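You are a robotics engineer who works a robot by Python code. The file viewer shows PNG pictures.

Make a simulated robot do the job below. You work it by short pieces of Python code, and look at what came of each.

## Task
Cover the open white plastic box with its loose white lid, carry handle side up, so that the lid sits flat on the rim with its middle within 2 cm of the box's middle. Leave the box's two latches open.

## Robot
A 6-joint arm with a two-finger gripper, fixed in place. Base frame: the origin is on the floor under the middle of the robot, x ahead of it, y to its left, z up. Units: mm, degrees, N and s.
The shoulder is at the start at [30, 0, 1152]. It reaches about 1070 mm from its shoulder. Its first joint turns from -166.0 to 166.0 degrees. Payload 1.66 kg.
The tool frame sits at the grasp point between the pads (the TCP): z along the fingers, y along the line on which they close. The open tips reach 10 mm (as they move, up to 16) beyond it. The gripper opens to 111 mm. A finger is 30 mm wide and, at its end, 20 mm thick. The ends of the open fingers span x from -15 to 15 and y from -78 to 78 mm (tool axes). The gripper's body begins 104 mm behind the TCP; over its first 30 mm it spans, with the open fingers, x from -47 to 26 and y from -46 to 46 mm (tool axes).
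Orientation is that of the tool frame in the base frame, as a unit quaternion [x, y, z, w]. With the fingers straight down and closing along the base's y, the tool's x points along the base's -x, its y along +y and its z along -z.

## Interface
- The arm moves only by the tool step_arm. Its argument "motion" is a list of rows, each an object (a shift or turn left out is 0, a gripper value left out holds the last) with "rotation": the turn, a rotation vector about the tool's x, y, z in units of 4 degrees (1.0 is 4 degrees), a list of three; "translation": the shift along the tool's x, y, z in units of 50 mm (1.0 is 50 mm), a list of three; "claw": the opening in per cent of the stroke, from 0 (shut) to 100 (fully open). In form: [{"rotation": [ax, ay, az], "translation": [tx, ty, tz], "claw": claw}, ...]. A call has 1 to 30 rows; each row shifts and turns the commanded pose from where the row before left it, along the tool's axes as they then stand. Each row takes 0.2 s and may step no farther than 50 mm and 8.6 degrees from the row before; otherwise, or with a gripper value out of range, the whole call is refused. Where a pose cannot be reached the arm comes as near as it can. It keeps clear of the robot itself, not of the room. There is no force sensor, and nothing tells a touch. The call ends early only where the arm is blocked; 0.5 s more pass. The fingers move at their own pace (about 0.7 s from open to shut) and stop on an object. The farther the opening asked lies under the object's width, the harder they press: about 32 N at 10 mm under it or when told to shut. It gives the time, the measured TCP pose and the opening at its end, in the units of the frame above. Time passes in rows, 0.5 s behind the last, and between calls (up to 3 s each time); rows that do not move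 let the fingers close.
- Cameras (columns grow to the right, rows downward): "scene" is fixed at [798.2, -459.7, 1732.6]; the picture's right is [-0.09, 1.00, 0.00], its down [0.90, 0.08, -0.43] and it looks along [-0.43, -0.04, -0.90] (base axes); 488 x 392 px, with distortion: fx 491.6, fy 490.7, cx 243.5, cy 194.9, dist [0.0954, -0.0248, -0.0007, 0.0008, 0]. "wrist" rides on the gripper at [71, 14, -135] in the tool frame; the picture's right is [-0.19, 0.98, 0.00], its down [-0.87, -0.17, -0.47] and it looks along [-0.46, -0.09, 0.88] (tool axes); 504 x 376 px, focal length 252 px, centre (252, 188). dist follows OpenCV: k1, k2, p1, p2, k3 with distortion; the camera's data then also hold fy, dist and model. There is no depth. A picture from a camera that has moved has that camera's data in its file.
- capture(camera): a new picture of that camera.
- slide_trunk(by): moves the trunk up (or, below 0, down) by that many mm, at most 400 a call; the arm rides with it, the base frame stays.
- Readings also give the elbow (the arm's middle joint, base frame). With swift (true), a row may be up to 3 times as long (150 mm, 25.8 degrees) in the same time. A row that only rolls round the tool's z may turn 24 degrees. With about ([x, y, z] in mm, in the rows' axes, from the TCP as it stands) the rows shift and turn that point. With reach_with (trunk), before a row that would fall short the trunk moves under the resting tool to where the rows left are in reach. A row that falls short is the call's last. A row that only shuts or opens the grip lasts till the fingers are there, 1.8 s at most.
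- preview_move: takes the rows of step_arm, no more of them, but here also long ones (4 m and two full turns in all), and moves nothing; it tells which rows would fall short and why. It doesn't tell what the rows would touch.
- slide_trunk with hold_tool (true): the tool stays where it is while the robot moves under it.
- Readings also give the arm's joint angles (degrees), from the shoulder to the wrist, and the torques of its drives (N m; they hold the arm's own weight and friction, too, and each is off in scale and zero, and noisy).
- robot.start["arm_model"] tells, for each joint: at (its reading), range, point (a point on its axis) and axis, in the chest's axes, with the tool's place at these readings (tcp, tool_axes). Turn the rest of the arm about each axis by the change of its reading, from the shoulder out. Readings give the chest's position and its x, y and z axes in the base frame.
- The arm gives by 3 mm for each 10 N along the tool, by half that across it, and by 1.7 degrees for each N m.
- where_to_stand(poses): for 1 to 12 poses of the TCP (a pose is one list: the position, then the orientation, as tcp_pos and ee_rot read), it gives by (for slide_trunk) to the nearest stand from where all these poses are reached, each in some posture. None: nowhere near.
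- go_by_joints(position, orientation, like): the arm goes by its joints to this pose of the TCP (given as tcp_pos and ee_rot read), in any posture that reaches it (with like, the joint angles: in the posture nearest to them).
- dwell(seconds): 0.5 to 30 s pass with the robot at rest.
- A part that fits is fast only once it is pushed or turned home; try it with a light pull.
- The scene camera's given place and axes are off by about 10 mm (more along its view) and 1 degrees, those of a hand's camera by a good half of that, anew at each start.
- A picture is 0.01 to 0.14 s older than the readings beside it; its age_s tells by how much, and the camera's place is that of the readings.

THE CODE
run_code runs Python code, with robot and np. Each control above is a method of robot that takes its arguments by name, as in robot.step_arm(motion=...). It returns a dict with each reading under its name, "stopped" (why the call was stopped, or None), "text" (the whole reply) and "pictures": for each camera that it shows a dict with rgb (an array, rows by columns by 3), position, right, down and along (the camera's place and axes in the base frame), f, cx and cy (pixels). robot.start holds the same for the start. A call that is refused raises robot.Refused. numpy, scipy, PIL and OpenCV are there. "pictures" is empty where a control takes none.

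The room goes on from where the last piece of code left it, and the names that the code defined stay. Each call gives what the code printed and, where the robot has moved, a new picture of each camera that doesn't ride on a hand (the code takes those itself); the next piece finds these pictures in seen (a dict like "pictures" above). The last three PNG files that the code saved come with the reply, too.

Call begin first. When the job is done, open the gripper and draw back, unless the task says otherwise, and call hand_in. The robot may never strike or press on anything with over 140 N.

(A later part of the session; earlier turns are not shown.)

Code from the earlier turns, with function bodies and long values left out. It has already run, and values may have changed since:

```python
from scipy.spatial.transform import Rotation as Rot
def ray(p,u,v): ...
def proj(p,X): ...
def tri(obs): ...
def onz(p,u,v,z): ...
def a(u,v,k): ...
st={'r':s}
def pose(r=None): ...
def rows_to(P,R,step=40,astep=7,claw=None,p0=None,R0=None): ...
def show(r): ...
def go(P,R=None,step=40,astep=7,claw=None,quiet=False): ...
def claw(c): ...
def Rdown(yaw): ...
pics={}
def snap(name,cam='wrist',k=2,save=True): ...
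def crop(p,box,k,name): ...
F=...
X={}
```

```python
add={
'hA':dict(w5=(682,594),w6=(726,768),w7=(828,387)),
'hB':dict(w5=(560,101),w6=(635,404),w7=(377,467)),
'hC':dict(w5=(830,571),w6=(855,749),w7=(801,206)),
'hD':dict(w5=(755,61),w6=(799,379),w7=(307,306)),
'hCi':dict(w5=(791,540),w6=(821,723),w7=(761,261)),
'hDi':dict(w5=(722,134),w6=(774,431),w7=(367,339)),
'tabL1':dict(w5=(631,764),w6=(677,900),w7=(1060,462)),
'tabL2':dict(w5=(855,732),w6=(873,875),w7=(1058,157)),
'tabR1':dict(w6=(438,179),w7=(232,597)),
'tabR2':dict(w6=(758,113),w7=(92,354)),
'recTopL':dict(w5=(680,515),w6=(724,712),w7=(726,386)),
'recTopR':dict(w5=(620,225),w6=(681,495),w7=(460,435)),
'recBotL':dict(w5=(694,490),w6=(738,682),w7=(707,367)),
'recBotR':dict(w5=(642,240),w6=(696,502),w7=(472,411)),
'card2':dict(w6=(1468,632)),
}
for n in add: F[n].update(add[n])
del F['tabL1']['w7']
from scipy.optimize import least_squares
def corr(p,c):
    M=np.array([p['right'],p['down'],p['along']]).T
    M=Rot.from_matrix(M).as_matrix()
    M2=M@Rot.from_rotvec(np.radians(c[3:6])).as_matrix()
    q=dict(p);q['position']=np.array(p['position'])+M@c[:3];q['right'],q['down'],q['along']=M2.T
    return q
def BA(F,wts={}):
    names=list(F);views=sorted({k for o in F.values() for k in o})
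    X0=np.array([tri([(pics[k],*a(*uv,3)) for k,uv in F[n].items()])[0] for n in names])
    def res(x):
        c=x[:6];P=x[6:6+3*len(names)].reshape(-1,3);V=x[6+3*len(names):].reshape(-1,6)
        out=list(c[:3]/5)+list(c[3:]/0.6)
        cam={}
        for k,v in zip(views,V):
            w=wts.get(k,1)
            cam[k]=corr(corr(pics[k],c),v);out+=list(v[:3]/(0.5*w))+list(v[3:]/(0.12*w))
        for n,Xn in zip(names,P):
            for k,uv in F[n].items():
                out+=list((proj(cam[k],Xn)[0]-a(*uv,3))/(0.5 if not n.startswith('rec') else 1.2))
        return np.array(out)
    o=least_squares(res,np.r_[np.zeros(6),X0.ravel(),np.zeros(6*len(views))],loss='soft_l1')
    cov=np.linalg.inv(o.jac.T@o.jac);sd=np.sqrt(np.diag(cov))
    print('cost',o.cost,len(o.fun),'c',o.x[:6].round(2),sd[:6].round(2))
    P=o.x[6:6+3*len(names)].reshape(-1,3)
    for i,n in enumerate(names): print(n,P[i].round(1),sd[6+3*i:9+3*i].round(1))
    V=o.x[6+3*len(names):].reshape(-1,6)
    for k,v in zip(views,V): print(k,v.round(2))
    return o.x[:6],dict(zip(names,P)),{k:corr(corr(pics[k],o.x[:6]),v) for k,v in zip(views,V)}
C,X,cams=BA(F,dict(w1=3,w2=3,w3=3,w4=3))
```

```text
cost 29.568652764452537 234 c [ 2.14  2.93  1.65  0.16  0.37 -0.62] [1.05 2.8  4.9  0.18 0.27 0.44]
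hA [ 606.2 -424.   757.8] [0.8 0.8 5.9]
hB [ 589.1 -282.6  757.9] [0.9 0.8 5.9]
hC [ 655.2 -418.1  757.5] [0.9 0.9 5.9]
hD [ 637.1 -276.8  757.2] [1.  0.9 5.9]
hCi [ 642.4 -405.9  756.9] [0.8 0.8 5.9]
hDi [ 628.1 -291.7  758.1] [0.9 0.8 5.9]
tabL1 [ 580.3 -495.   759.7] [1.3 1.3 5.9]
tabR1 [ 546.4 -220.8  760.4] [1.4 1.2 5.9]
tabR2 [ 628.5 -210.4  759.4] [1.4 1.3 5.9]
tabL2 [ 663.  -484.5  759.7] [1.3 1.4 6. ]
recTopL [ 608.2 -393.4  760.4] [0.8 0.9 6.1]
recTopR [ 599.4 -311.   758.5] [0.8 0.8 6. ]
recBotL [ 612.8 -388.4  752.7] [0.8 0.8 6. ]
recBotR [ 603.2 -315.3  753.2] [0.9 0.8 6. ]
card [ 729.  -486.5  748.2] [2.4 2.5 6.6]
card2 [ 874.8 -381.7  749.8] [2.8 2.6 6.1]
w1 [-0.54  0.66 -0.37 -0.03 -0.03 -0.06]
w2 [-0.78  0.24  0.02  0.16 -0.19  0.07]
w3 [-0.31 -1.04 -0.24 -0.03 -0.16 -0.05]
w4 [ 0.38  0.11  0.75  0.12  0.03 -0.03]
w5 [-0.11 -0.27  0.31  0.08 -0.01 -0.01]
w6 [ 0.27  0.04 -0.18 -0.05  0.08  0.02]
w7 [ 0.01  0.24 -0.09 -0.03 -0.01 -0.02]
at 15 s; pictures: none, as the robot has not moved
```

```python
r=go([600,-350,900],Rdown(-83),quiet=True)
r=go([560,-345,900],Rdown(7),quiet=True)
Rt=Rot.from_euler('z',7,degrees=True)*Rot.from_euler('y',-35,degrees=True)*Rdown(0)
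r=go([560,-345,815],Rt);robot.dwell(seconds=1)
snap('w8',k=3);
r=go([520,-345,1020],Rdown(0),quiet=True)
r=go([380,-620,1020],Rdown(0));robot.dwell(seconds=1)
snap('b1',k=3);
r=go([400,-630,1020],Rdown(-90));robot.dwell(seconds=1)
snap('b2',k=3);
```

```text
t 22.5 pos [557.9, -343.9, 812.5] rot [-0.057, 0.952, 0.016, 0.299] w 110.9 stopped None 
  q [43.0, 58.9, 0.0, 161.8, 27.8, 68.1, -55.3] tau [-1.35, -23.49, -1.15, -4.92, 0.34, -0.74, -0.13]
t 27.3 pos [379.6, -619.3, 1021.8] rot [-0.002, 1.0, 0.002, 0.001] w 110.9 stopped None 
  q [60.6, 50.3, 0.0, 110.5, 0.2, 90.2, -60.8] tau [-0.65, -27.46, -1.61, -9.15, -0.14, -0.07, -0.04]
t 31.2 pos [403.4, -630.2, 1021.6] rot [0.709, 0.705, 0.0, 0.001] w 110.9 stopped None 
  q [59.4, 53.8, 0.0, 107.2, 0.0, 89.9, 30.9] tau [-1.29, -28.74, -1.62, -10.18, -0.09, -0.08, -0.11]
at 32 s; pictures: scene, w8.png, b1.png, b2.png
```

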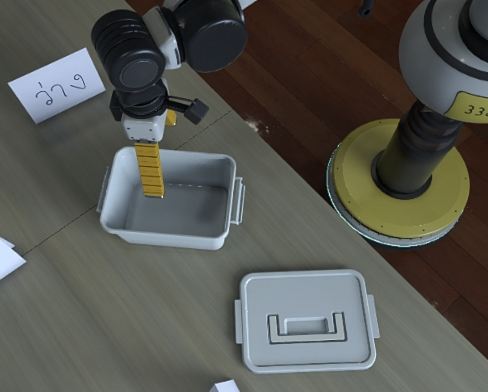

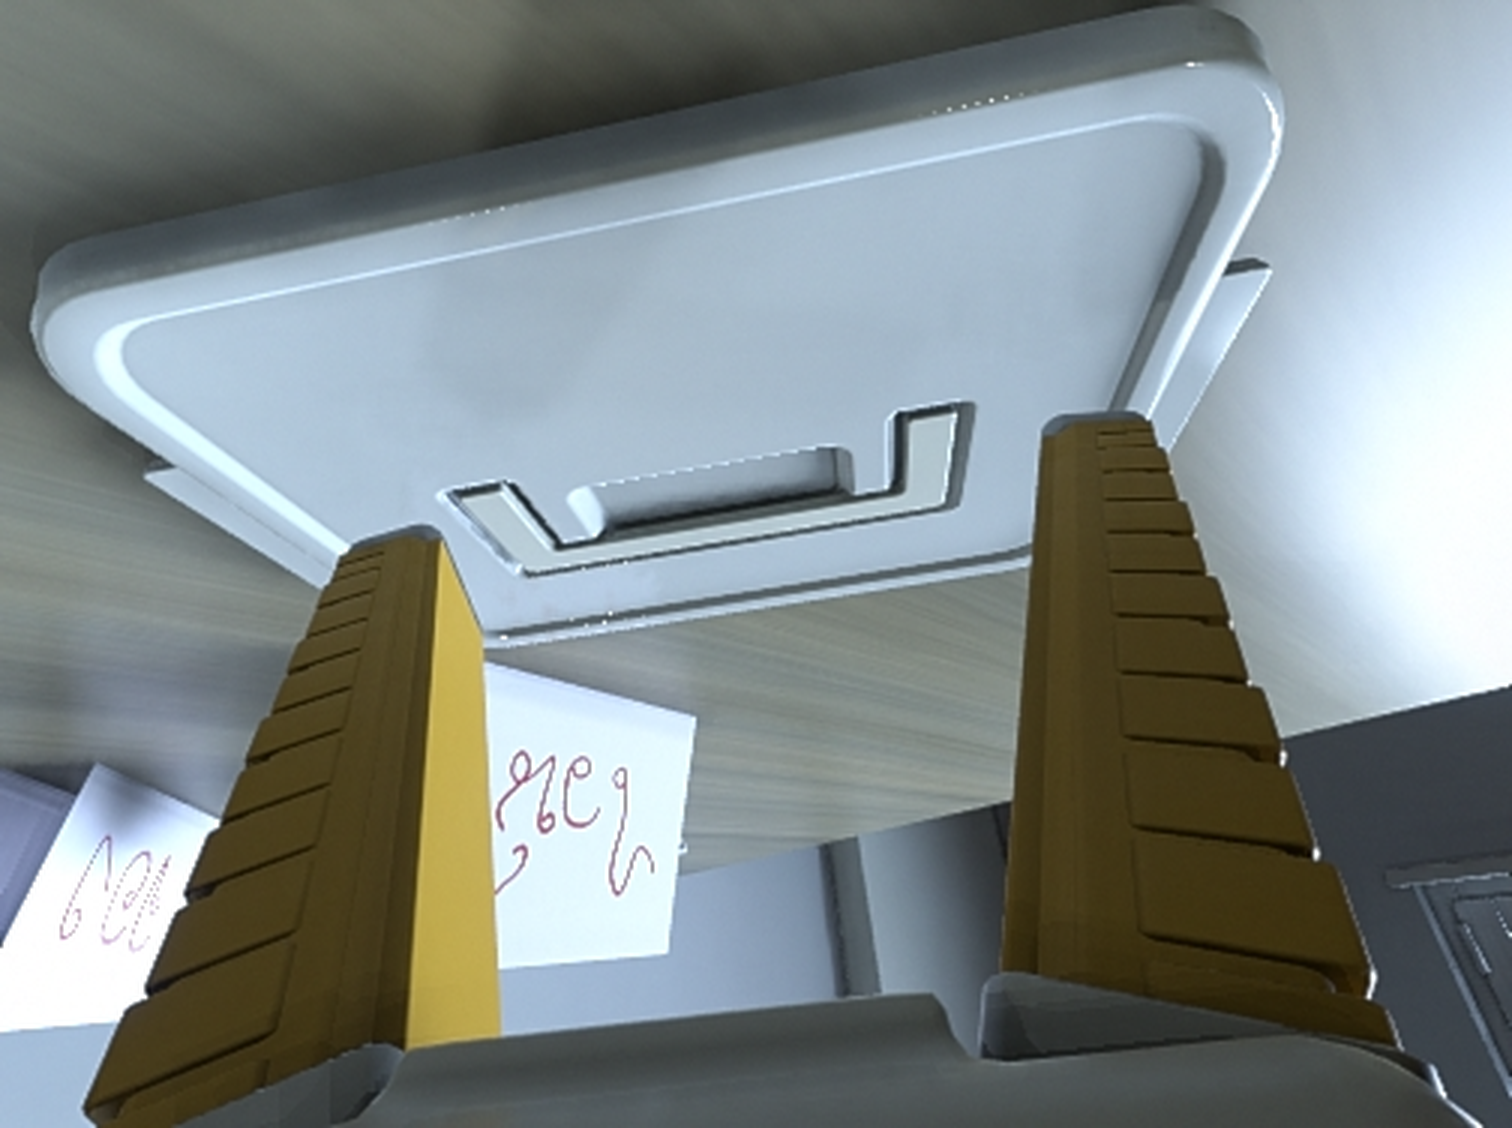

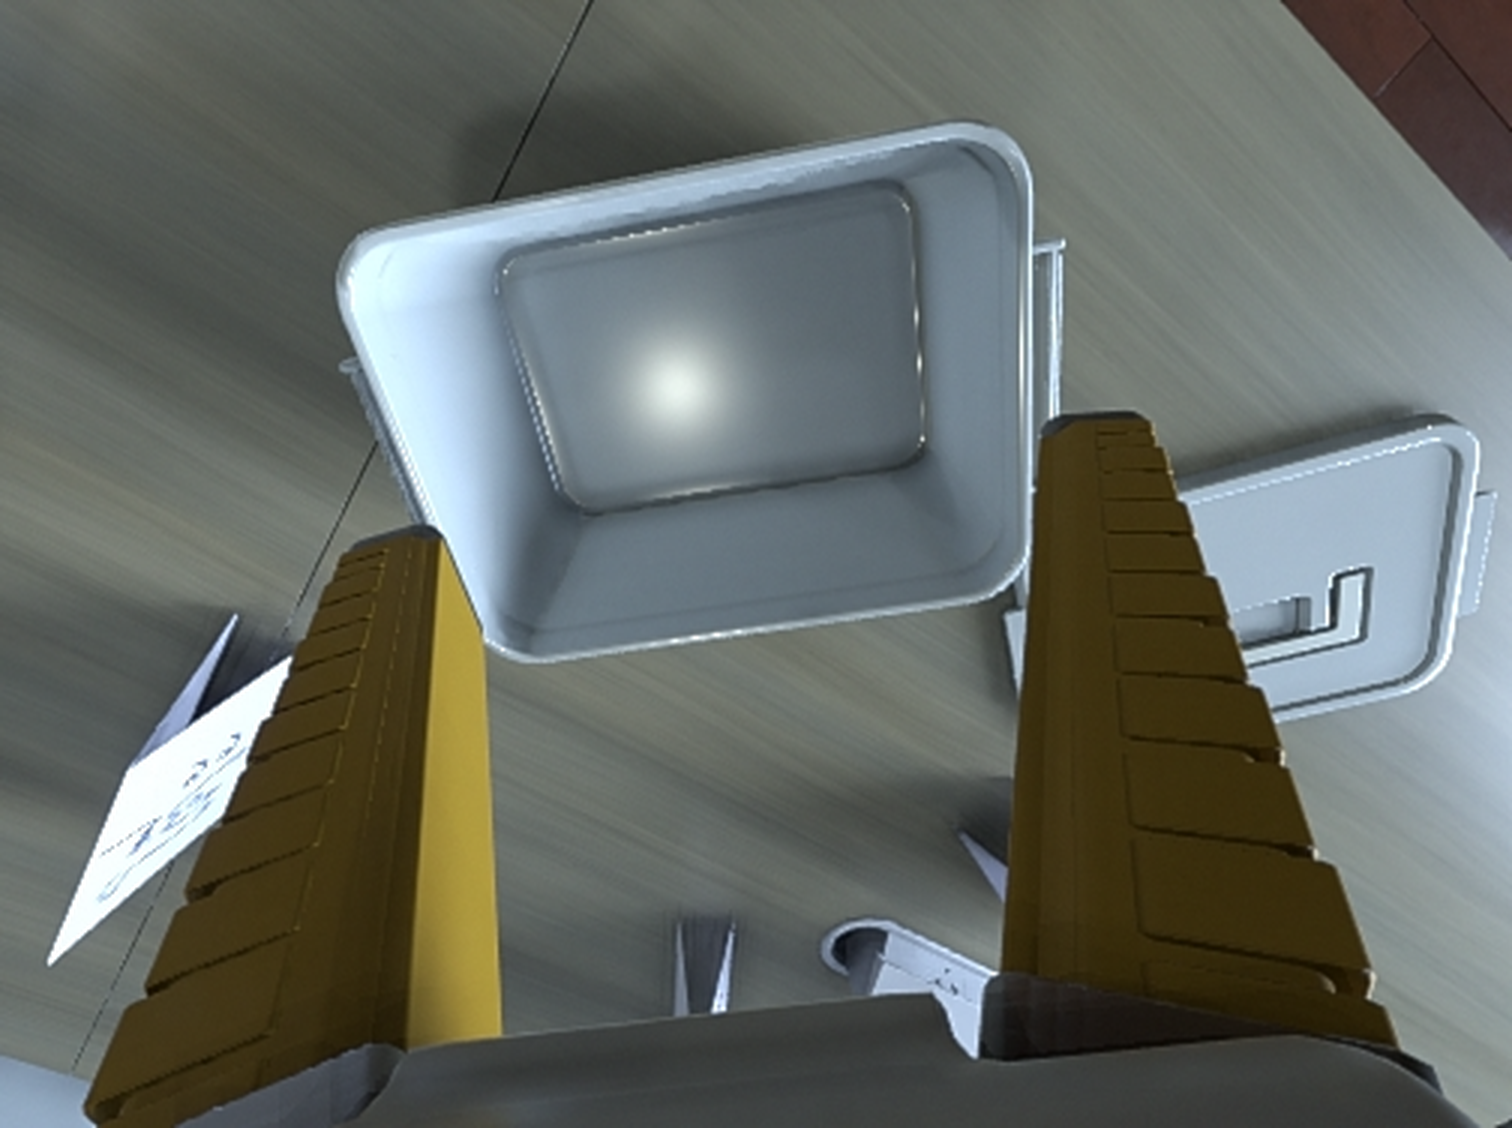

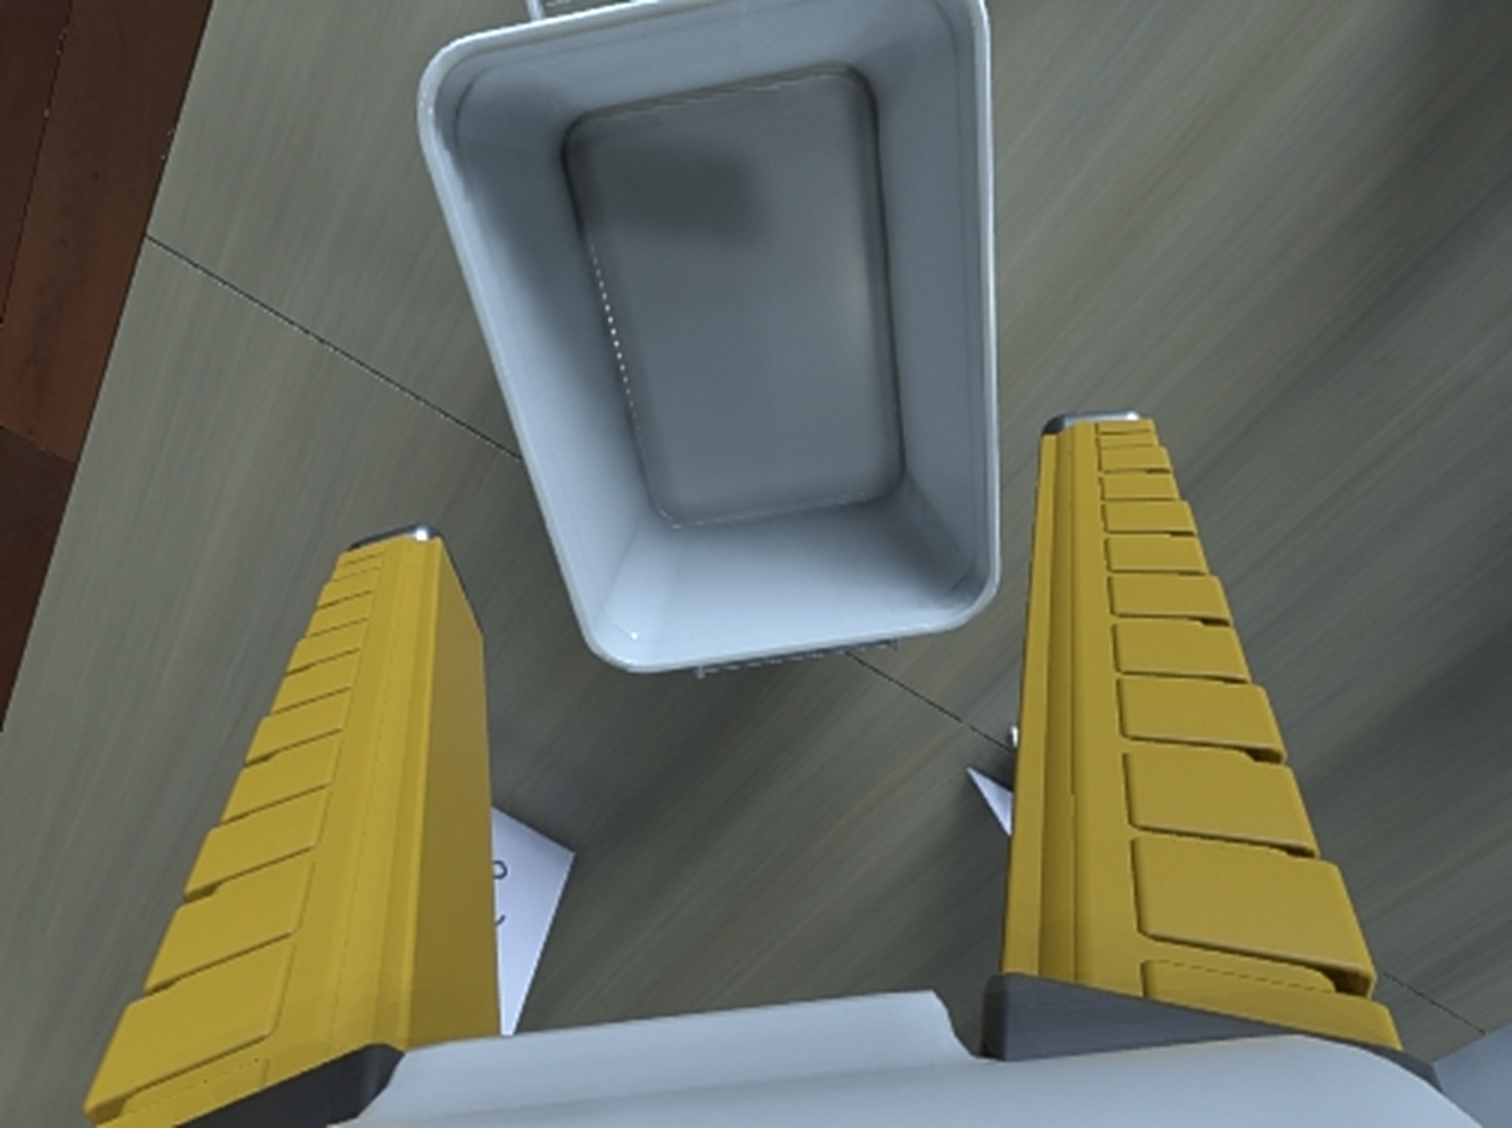

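```python
r=go([400,-520,980],Rdown(-90));robot.dwell(seconds=1)
snap('b3',k=3);
Rt=Rot.from_euler('z',-90,degrees=True)*Rot.from_euler('y',-25,degrees=True)*Rdown(0)
r=go([430,-470,940],Rt);robot.dwell(seconds=1)
snap('b4',k=3);
```

```text
t 33.3 pos [401.1, -522.1, 976.7] rot [0.707, 0.708, -0.002, 0.003] w 110.9 stopped None 
  q [54.5, 43.0, 0.0, 125.1, -0.1, 89.6, 35.5] tau [-1.41, -25.03, -1.19, -8.71, -0.03, -0.09, -0.14]
t 35.5 pos [427.1, -469.0, 942.5] rot [0.688, 0.694, -0.153, 0.15] w 110.9 stopped None 
  q [42.5, 38.3, 0.0, 143.2, -18.9, 73.6, 49.9] tau [-0.85, -21.71, -1.21, -7.02, -0.3, -0.59, -0.19]
at 36 s; pictures: scene, b3.png, b4.png
```

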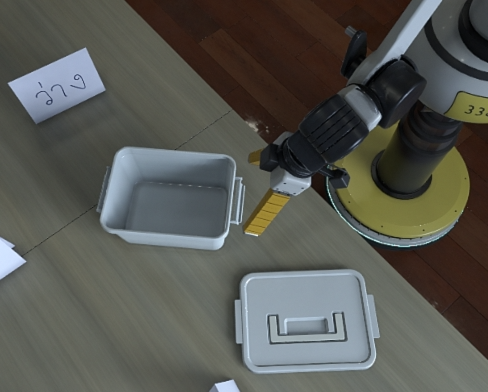

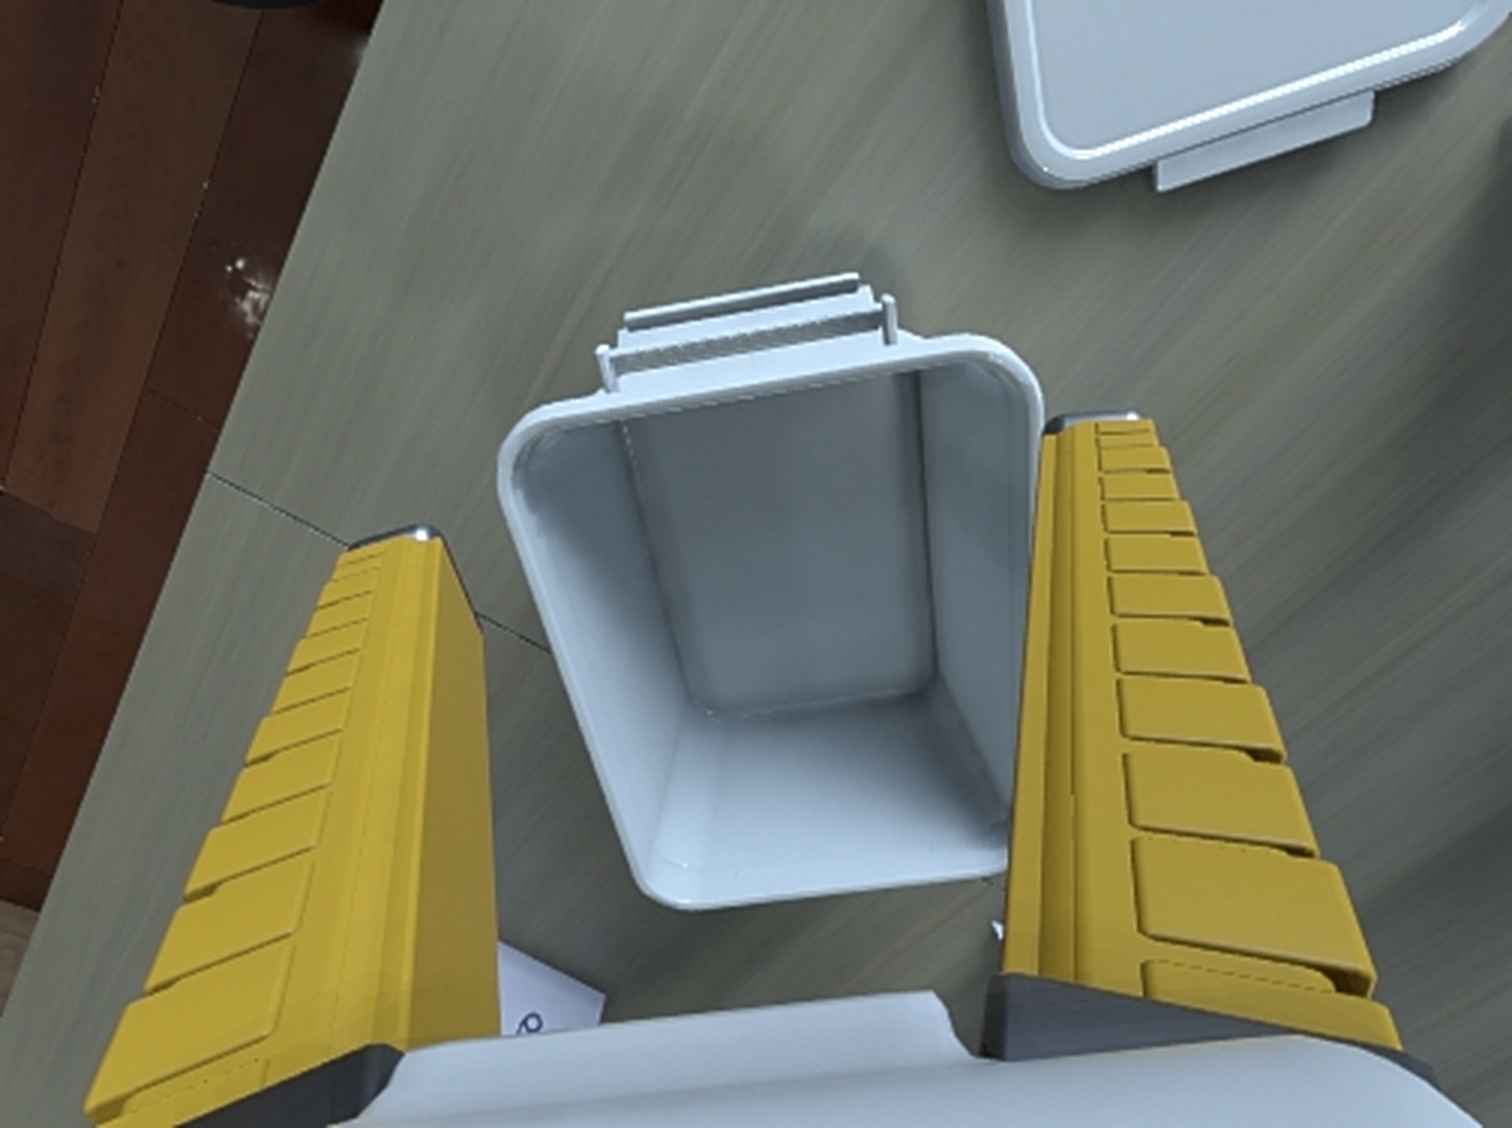

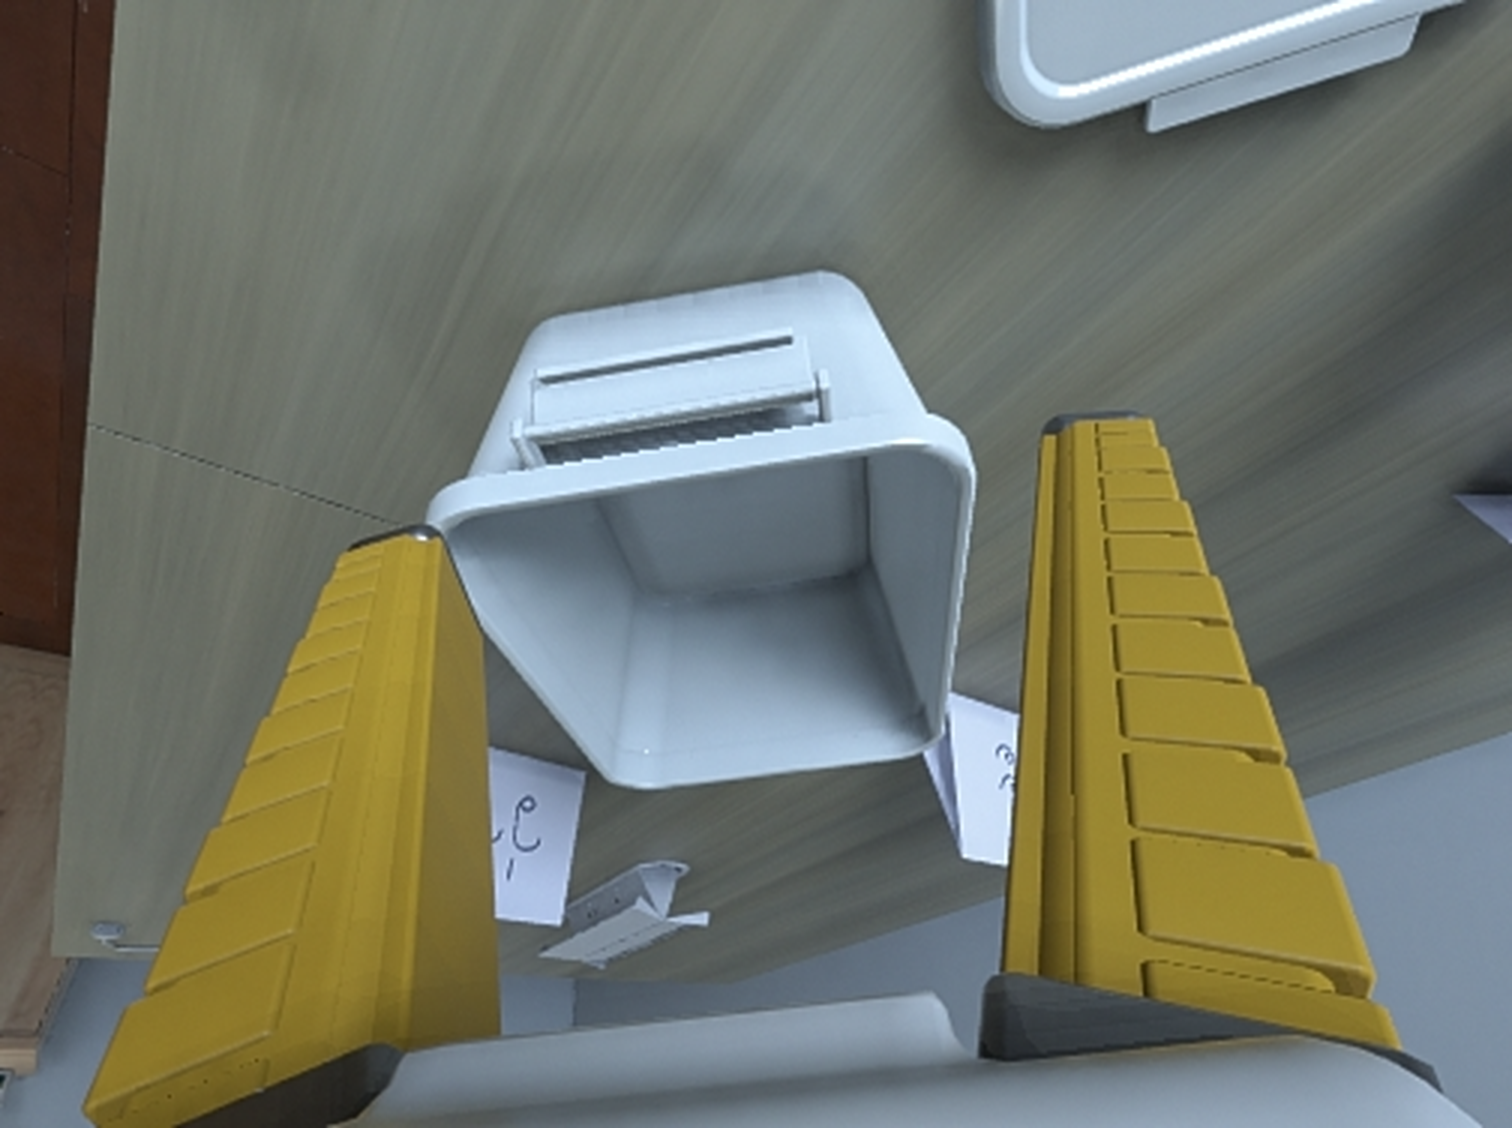

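```python
add={
'hA':dict(w8=(454,495)),
'hB':dict(w8=(956,413),b1=(1367,573)),
'hC':dict(w8=(528,570)),
'hD':dict(w8=(944,502),b1=(1359,639)),
'hCi':dict(w8=(556,548)),
'hDi':dict(w8=(901,494)),
'tabL1':dict(w8=(144,475),b3=(1159,192),b4=(1148,133),b1=(1004,614)),
'tabL2':dict(b3=(1371,123),b4=(1409,52)),
'tabR1':dict(w8=(1273,267),b1=(1497,491)),
'tabR2':dict(b1=(1478,610)),
'card2':dict(w8=(696,716)),
'seam':dict(b2=(147,237),b3=(209,473),b4=(89,424)),
'cardL':dict(b2=(574,853),b3=(606,995),b4=(585,772)),
'earA':dict(b3=(602,348),b4=(516,425),b1=(1064,244)),
'earB':dict(b3=(888,297),b4=(823,374)),
}
for n in add: F.setdefault(n,{}).update(add[n])
C,X,cams=BA(F,dict(w1=3,w2=3,w3=3,w4=3))
def rrect(cx,cy,yaw,hx,hy,rad,z,n=400):
    pts=[]
    for sx,sy,a0 in [(1,1,0),(-1,1,90),(-1,-1,180),(1,-1,270)]:
        for t in np.radians(a0+np.linspace(0,90,12)):
            pts.append([sx*(hx-rad)+rad*np.cos(t),sy*(hy-rad)+rad*np.sin(t),0])
    pts=np.array(pts+[pts[0]])
    return Rot.from_euler('z',yaw,degrees=True).apply(pts)+[cx,cy,z]
def sdf(P,cx,cy,yaw,hx,hy,rad):
    q=Rot.from_euler('z',-yaw,degrees=True).apply(P-[cx,cy,0])[:,:2]
    d=np.abs(q)-[hx-rad,hy-rad]
    return np.linalg.norm(np.maximum(d,0),axis=1)+np.minimum(d.max(1),0)-rad
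def fitrr(E,x0,cams):
    def res(x):
        P=np.array([onz(cams[k],*a(*uv,3),x[6]) for k in E for uv in E[k]])
        return sdf(P,*x[:6])
    o=least_squares(res,x0,loss='soft_l1');print(o.x.round(1),o.fun.round(1));return o.x
EB=dict(b1=[(500,199),(700,163),(900,128),(1033,220),(1033,380),(1032,520),(900,617),(750,637),(600,657),(420,507),(380,415),(345,328),(1015,145),(346,248),(497,652),(1012,588)],
 b2=[(430,180),(480,330),(523,462),(570,600),(700,669),(846,647),(930,635),(999,520),(997,300),(992,80),(500,26),(429,63),(606,661),(987,606)],
 b3=[(506,520),(549,652),(600,785),(760,904),(900,888),(1042,440),(668,905)],
 b4=[(520,682),(580,752),(720,783),(850,765),(955,650),(968,560)])
BOX=fitrr(EB,[400,-636,0,92,122,25,865],cams)
EL=dict(w2=[(400,66),(600,22),(225,325),(290,530),(600,731),(900,687),(1247,100),(1205,520),(193,140)],
 w3=[(600,528),(900,478),(1187,320),(280,465),(1165,390)],
 w5=[(200,140),(300,360),(986,100),(994,400),(999,600),(600,745),(900,703),(980,668)],
 w6=[(400,232),(820,150),(985,260),(996,600),(340,440),(510,815),(640,888),(920,851),(955,172),(315,275)],
 w7=[(200,93),(500,21),(95,295),(285,620),(600,678),(850,637),(1012,100),(1019,500),(68,138),(995,595)],
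 w4=[(700,847),(900,820),(1158,380),(285,545)],
 w8=[(600,631),(900,591)])
del EL['w2'][4:5]
LID=fitrr(EL,[604,-352,7,95,125,25,760],cams)
```

```text
cost 41.93442219542781 322 c [ 2.48  1.9   2.66  0.1   0.31 -0.65] [0.66 1.   1.15 0.13 0.14 0.13]
hA [ 606.3 -424.4  755.5] [0.5 0.5 1.5]
hB [ 589.1 -282.4  756.3] [0.5 0.5 1.5]
hC [ 655.4 -418.3  755.4] [0.5 0.5 1.5]
hD [ 637.2 -276.5  755.4] [0.6 0.6 1.5]
hCi [ 642.5 -405.9  755. ] [0.5 0.5 1.5]
hDi [ 628.2 -291.5  756.2] [0.6 0.5 1.5]
tabL1 [ 580.4 -495.   757.9] [0.5 0.6 1.5]
tabR1 [ 546.2 -220.3  757.9] [0.7 0.7 1.5]
tabR2 [ 628.6 -209.8  757.1] [0.7 0.8 1.6]
tabL2 [ 663.2 -484.5  758. ] [0.6 0.7 1.6]
recTopL [ 608.2 -393.4  758.4] [0.7 0.8 2.2]
recTopR [ 599.4 -310.8  756.4] [0.7 0.6 2. ]
recBotL [ 612.9 -388.4  750.6] [0.6 0.7 2. ]
recBotR [ 603.2 -315.2  751.1] [0.8 0.6 2.1]
card [ 729.3 -486.7  746.4] [1.9 2.1 3.4]
card2 [ 876.  -381.8  747.2] [1.8 1.1 2. ]
seam [ 117.3 -541.8  749.2] [2.6 1.6 3.1]
cardL [ 198.  -997.4  748.4] [3.5 6.6 5.1]
earA [ 357.  -497.2  856.7] [0.6 0.7 1.6]
earB [ 451.3 -498.7  855. ] [0.6 0.8 1.8]
b1 [-0.1  -0.03 -0.02 -0.01 -0.06  0.05]
b2 [-0.01 -0.09 -0.04  0.03 -0.02  0.04]
b3 [ 0.22  0.12 -0.02 -0.06  0.07  0.06]
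b4 [-0.03 -0.09  0.13  0.02 -0.01 -0.1 ]
w1 [-0.48  0.65 -0.45  0.   -0.01 -0.07]
w2 [-1.02  0.43  0.32  0.22 -0.13  0.06]
w3 [-0.46 -0.72  0.08  0.02 -0.1  -0.05]
w4 [ 0.08 -0.08  0.9   0.13  0.1  -0.05]
w5 [-0.12 -0.29  0.42  0.09 -0.   -0.02]
w6 [ 0.22 -0.1  -0.24 -0.01  0.09  0.01]
w7 [-0.03  0.18  0.04 -0.02  0.01 -0.03]
w8 [ 0.09  0.29 -0.29 -0.08 -0.02 -0.03]
[ 4.022e+02 -6.361e+02 -7.000e-01  9.300e+01  1.231e+02  2.920e+01
  8.711e+02] [ 0.6  0.2 -0.5 -0.3  0.1  0.2  0.6  0.4  0.1 -1.  -0.1 -0.3 -0.1  0.3
 -1.4  2.  -0.2 -0.3  0.  -0.5  2.1  1.1  0.9 -0.3  0.5  0.1 -0.4 -0.1
  0.1  0.7 -0.7  0.9 -0.4 -0.2 -0.2 -1.4 -1.   1.5  0.4  1.  -2.3 -0.9
 -0.3]
[ 604.4 -353.     7.4   96.1  127.3   29.5  758.2] [ 0.6  0.2 -0.1 10.6 -0.8 -0.3 -0.5  0.2 -0.2  0.2 -0.1  0.4  0.7  0.4
  0.5  0.6  0.2 -0.2 -0.2  0.2 -0.2  1.6  0.9  0.1 -0.2 -1.  -0.8  0.3
 -0.5  0.5 -0.2 -0.5 -0.4 -0.4 -1.4  0.7 -0.3 -0.8 -1.7 -0.1 -1.1  0.4
 -0.2 -0.1  2.2 -0.7  5.7]
at 36 s; pictures: none, as the robot has not moved
```

```python
def rest(t=0.7,quiet=False):
    r=robot.dwell(seconds=t);st['r']=r
    if not quiet: show(r)
    return r
def goto(P,R,**k):
    go(P,R,quiet=True,**k);rest(quiet=True)
    p,Rm=pose()
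    if np.linalg.norm(p-P)>0.8 or (Rm.inv()*R).magnitude()>0.004:
        go(P,R,quiet=True);rest(quiet=True)
    show(st['r'])
LY=7.1
Lc=np.array([604.4,-353.0,0]);Lu=np.array([np.cos(np.radians(LY)),np.sin(np.radians(LY)),0]);Lv=np.array([-Lu[1],Lu[0],0])
def L(u,v,z): return Lc+u*Lu+v*Lv+[0,0,z]
for n in X:
    d=X[n]-Lc;print(n,round(d@Lu,1),round(d@Lv,1),round(d[2],1))
RG=Rdown(LY-90)
rest()
go([560,-380,940],RG,quiet=True);rest(quiet=True)
claw(65);rest()
goto(L(63.6,0,800),RG)
snap('g1',k=3);
crop(robot.capture(camera='scene')['pictures']['scene'],(220,230,420,392),6,'sc')
```

```text
hA -7.0 -71.0 755.5
hB -6.5 71.9 756.3
hC 42.5 -71.1 755.4
hD 42.0 71.8 755.4
hCi 31.3 -57.2 755.0
hDi 31.2 58.1 756.2
tabL1 -41.4 -138.0 757.9
tabR1 -41.4 138.9 757.9
tabR2 41.7 139.1 757.1
tabL2 42.1 -137.8 758.0
recTopL -1.2 -40.6 758.4
recTopR 0.3 42.5 756.4
recBotL 4.1 -36.2 750.6
recBotR 3.5 37.7 751.1
card 107.5 -148.1 746.4
card2 265.9 -62.1 747.2
seam -506.7 -127.1 749.2
cardL -482.9 -589.3 748.4
earA -263.3 -112.5 856.7
earB -169.9 -125.7 855.0
t 37.2 pos [426.9, -469.0, 942.6] rot [0.688, 0.693, -0.152, 0.15] w 110.9 stopped None 
  q [42.5, 38.3, 0.0, 143.1, -18.8, 73.7, 49.8] tau [-1.09, -21.86, -1.77, -7.23, -0.46, -0.71, -0.11]
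t 40.0 pos [559.5, -379.8, 941.0] rot [0.662, 0.749, 0.0, -0.002] w 72.6 stopped None 
  q [35.6, 48.2, 0.0, 127.8, 0.0, 90.2, 47.2] tau [-1.41, -25.85, -1.49, -8.48, -0.03, -0.09, -0.16]
t 40.7 pos [559.5, -379.8, 941.0] rot [0.662, 0.749, 0.0, -0.002] w 72.6 stopped None 
  q [35.6, 48.2, 0.0, 127.8, 0.0, 90.2, 47.2] tau [-1.17, -25.8, -1.07, -8.12, -0.05, -0.08, -0.08]
t 44.0 pos [667.1, -345.9, 800.8] rot [0.663, 0.749, 0.001, 0.002] w 72.6 stopped None 
  q [28.5, 72.1, 0.0, 129.0, 0.0, 89.8, 54.4] tau [-1.05, -29.87, -1.16, -8.44, -0.01, -0.09, -0.14]
at 44 s; pictures: scene, g1.png, sc.png
```

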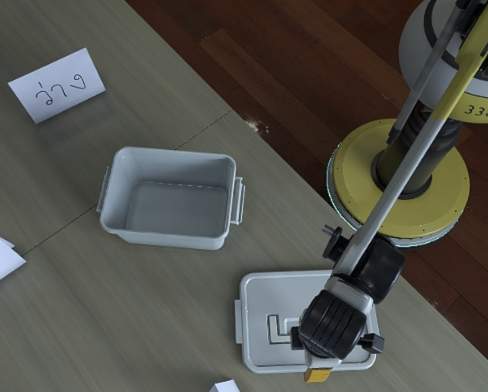

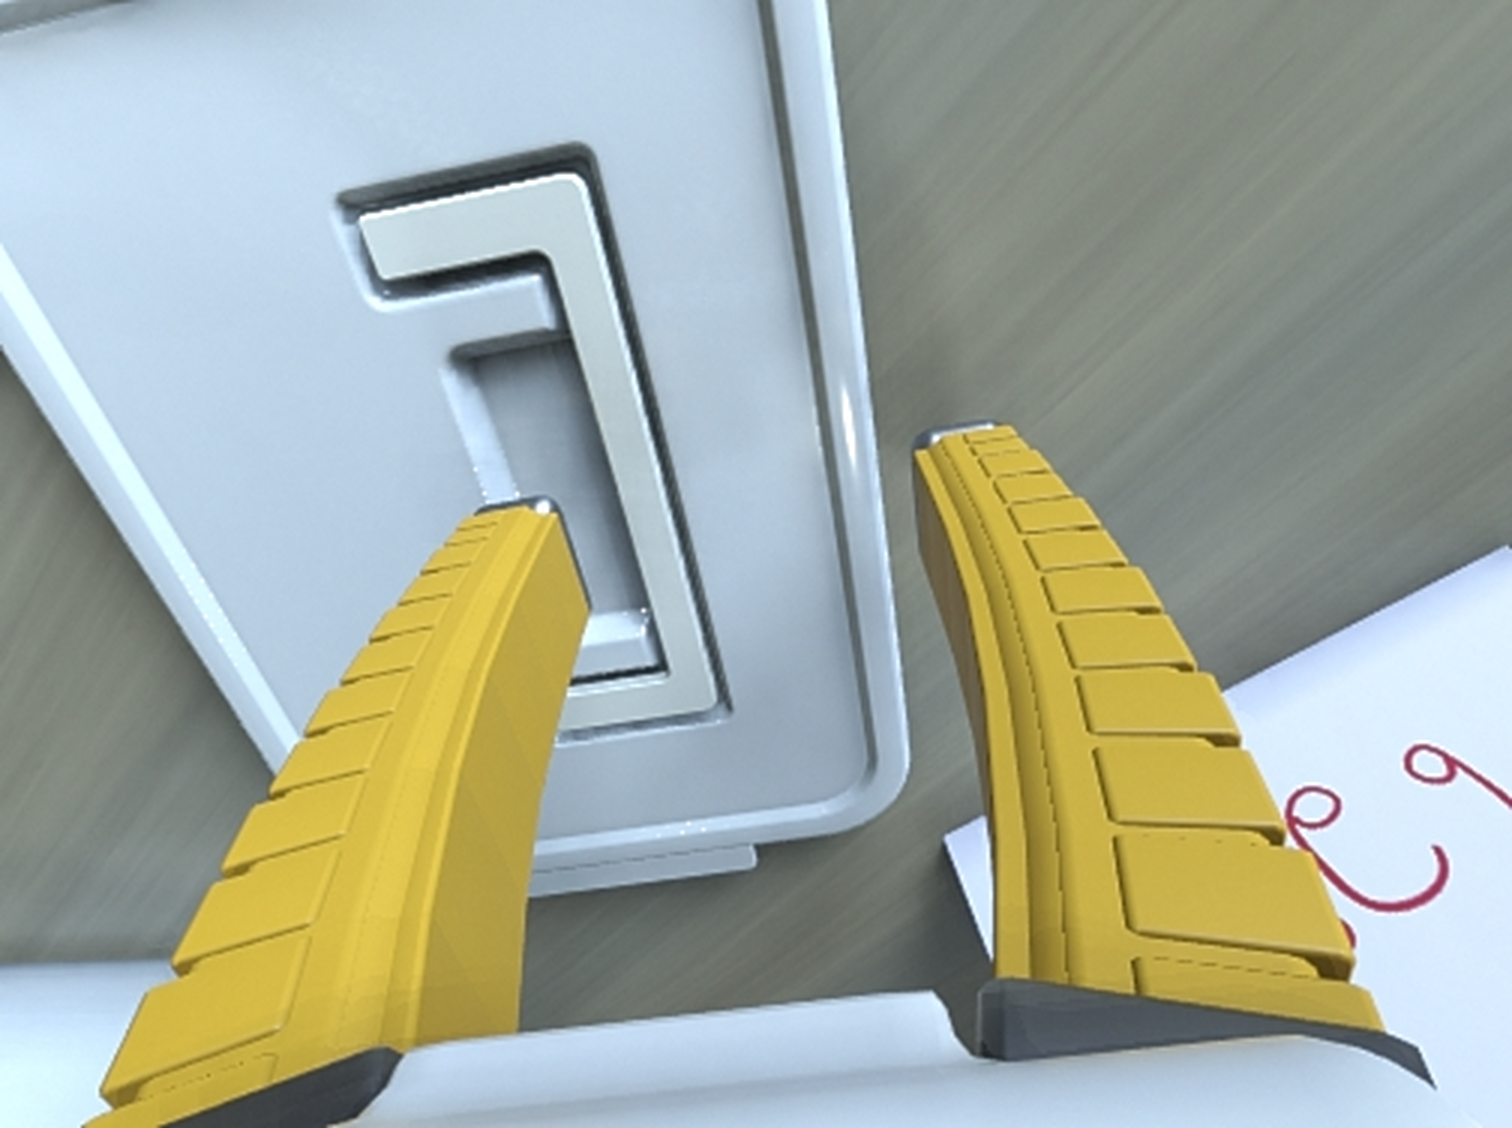

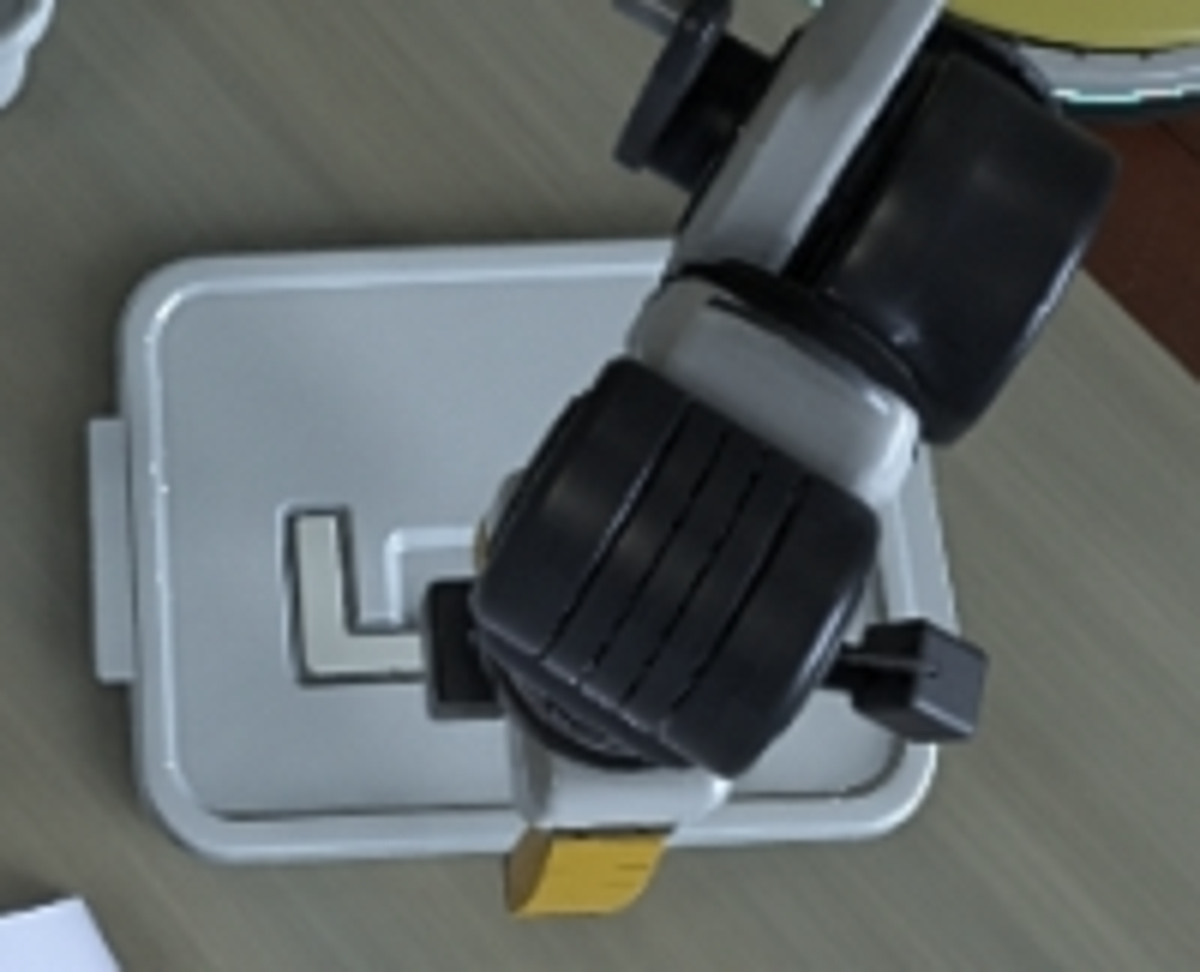

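```python
def toolpt(p,u,v,x=15,r=None):
    P,R=pose(r);o,d=ray(corr(p,C),*a(u,v,3));o=R.inv().apply(o-P);d=R.inv().apply(d)
    return (o+d*(x-o[0])/d[0]).round(1)
g=pics['g1']
for n,uv,x in [('Lin',(556,499),15),('Lout',(476,510),15),('Lin_far',(592,605),-15),('Rin',(914,436),15),('Rout',(998,421),15),('Rin_far',(918,550),-15),('Lpad',(558,516),15),('Rpad',(916,450),15)]:
    print(n,toolpt(g,*uv,x))
gc=corr(g,C)
for n,uv in dict(hDi=(552,251),hCi=(672,674),hD=(580,173),hC=(715,704),e1=(850,150),e2=(880,420),e3=(905,690)).items():
    d=onz(gc,*a(*uv,3),755.6 if n[0]=='h' else 757)-Lc;print(n,round(d@Lu,1),round(d@Lv,1))
crop(g,(130,110,360,240),6,'c1')
crop(pics['w8'],(140,120,340,210),7,'c2')
```

```text
Lin [ 15.  -36.    6.2]
Lout [ 15.  -53.3   7.6]
Lin_far [-15.  -38.9  14.9]
Rin [15. 36.  8.]
Rout [15.  52.3  8.6]
Rin_far [-15.   36.2  17.2]
Lpad [ 15.  -33.3  -3.1]
Rpad [15.  35.   0.4]
hDi 30.1 57.0
hCi 29.9 -58.8
hD 40.5 70.6
hC 40.0 -71.8
e1 96.7 64.7
e2 97.0 6.6
e3 95.9 -75.6
at 44 s; pictures: c1.png, c2.png
```

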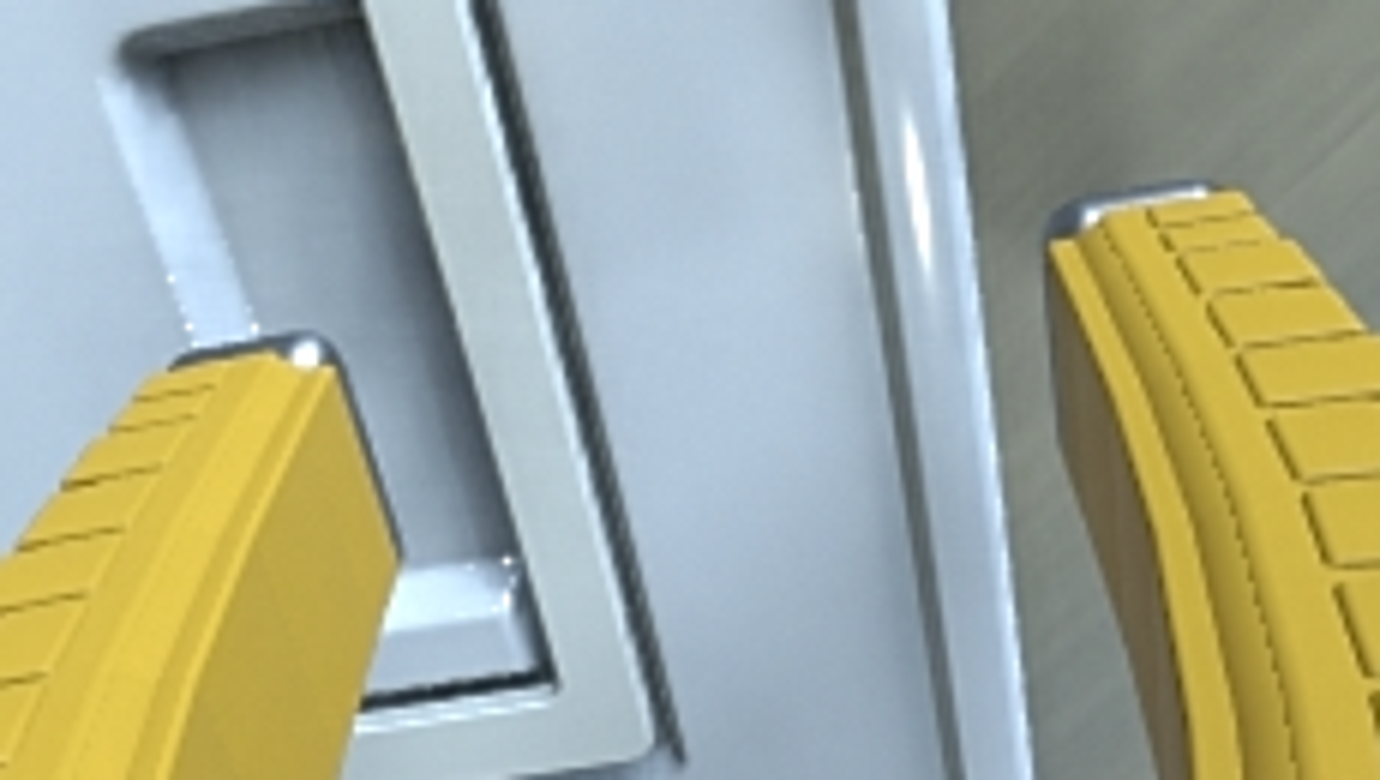

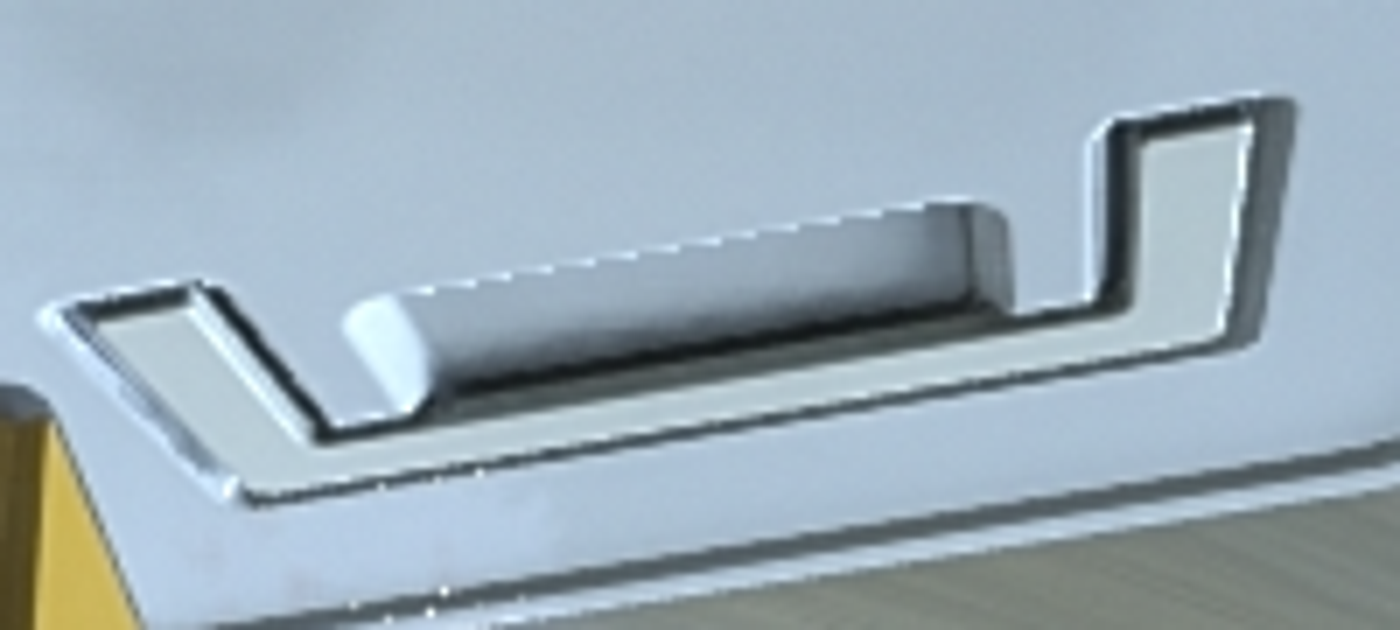

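```python
def dz(d,t=0.5,quiet=False):
    P,R=pose()
    r=robot.step_arm(motion=[{'translation':(R.inv().apply([0,0,d])/50).tolist()}]);st['r']=r
    if r['stopped']: print(r['text'])
    r=rest(t,quiet=True)
    if not quiet: print(r['tcp_pos'],r['ee_rot'],r['width'],r['joint torques'])
    return r
goto(L(63.5,0,778),RG,step=15)
snap('g2',k=3)
for i in range(5):
    z0=pose()[0][2];dz(-2)
    if z0-pose()[0][2]<1.0: print('touch?');break
snap('g3',k=3);
```

```text
t 46.7 pos [667.5, -344.4, 777.2] rot [0.663, 0.749, 0.0, 0.002] w 72.6 stopped None 
  q [28.4, 74.6, 0.0, 130.5, 0.0, 89.8, 54.5] tau [-0.99, -29.57, -1.39, -8.18, -0.02, -0.14, -0.13]
[667.2, -344.8, 776.9] [0.663, 0.749, 0.0, 0.002] 72.6 [-0.74, -30.23, -1.38, -8.42, -0.08, -0.17, -0.13]
touch?
at 48 s; pictures: scene, g2.png, g3.png
```

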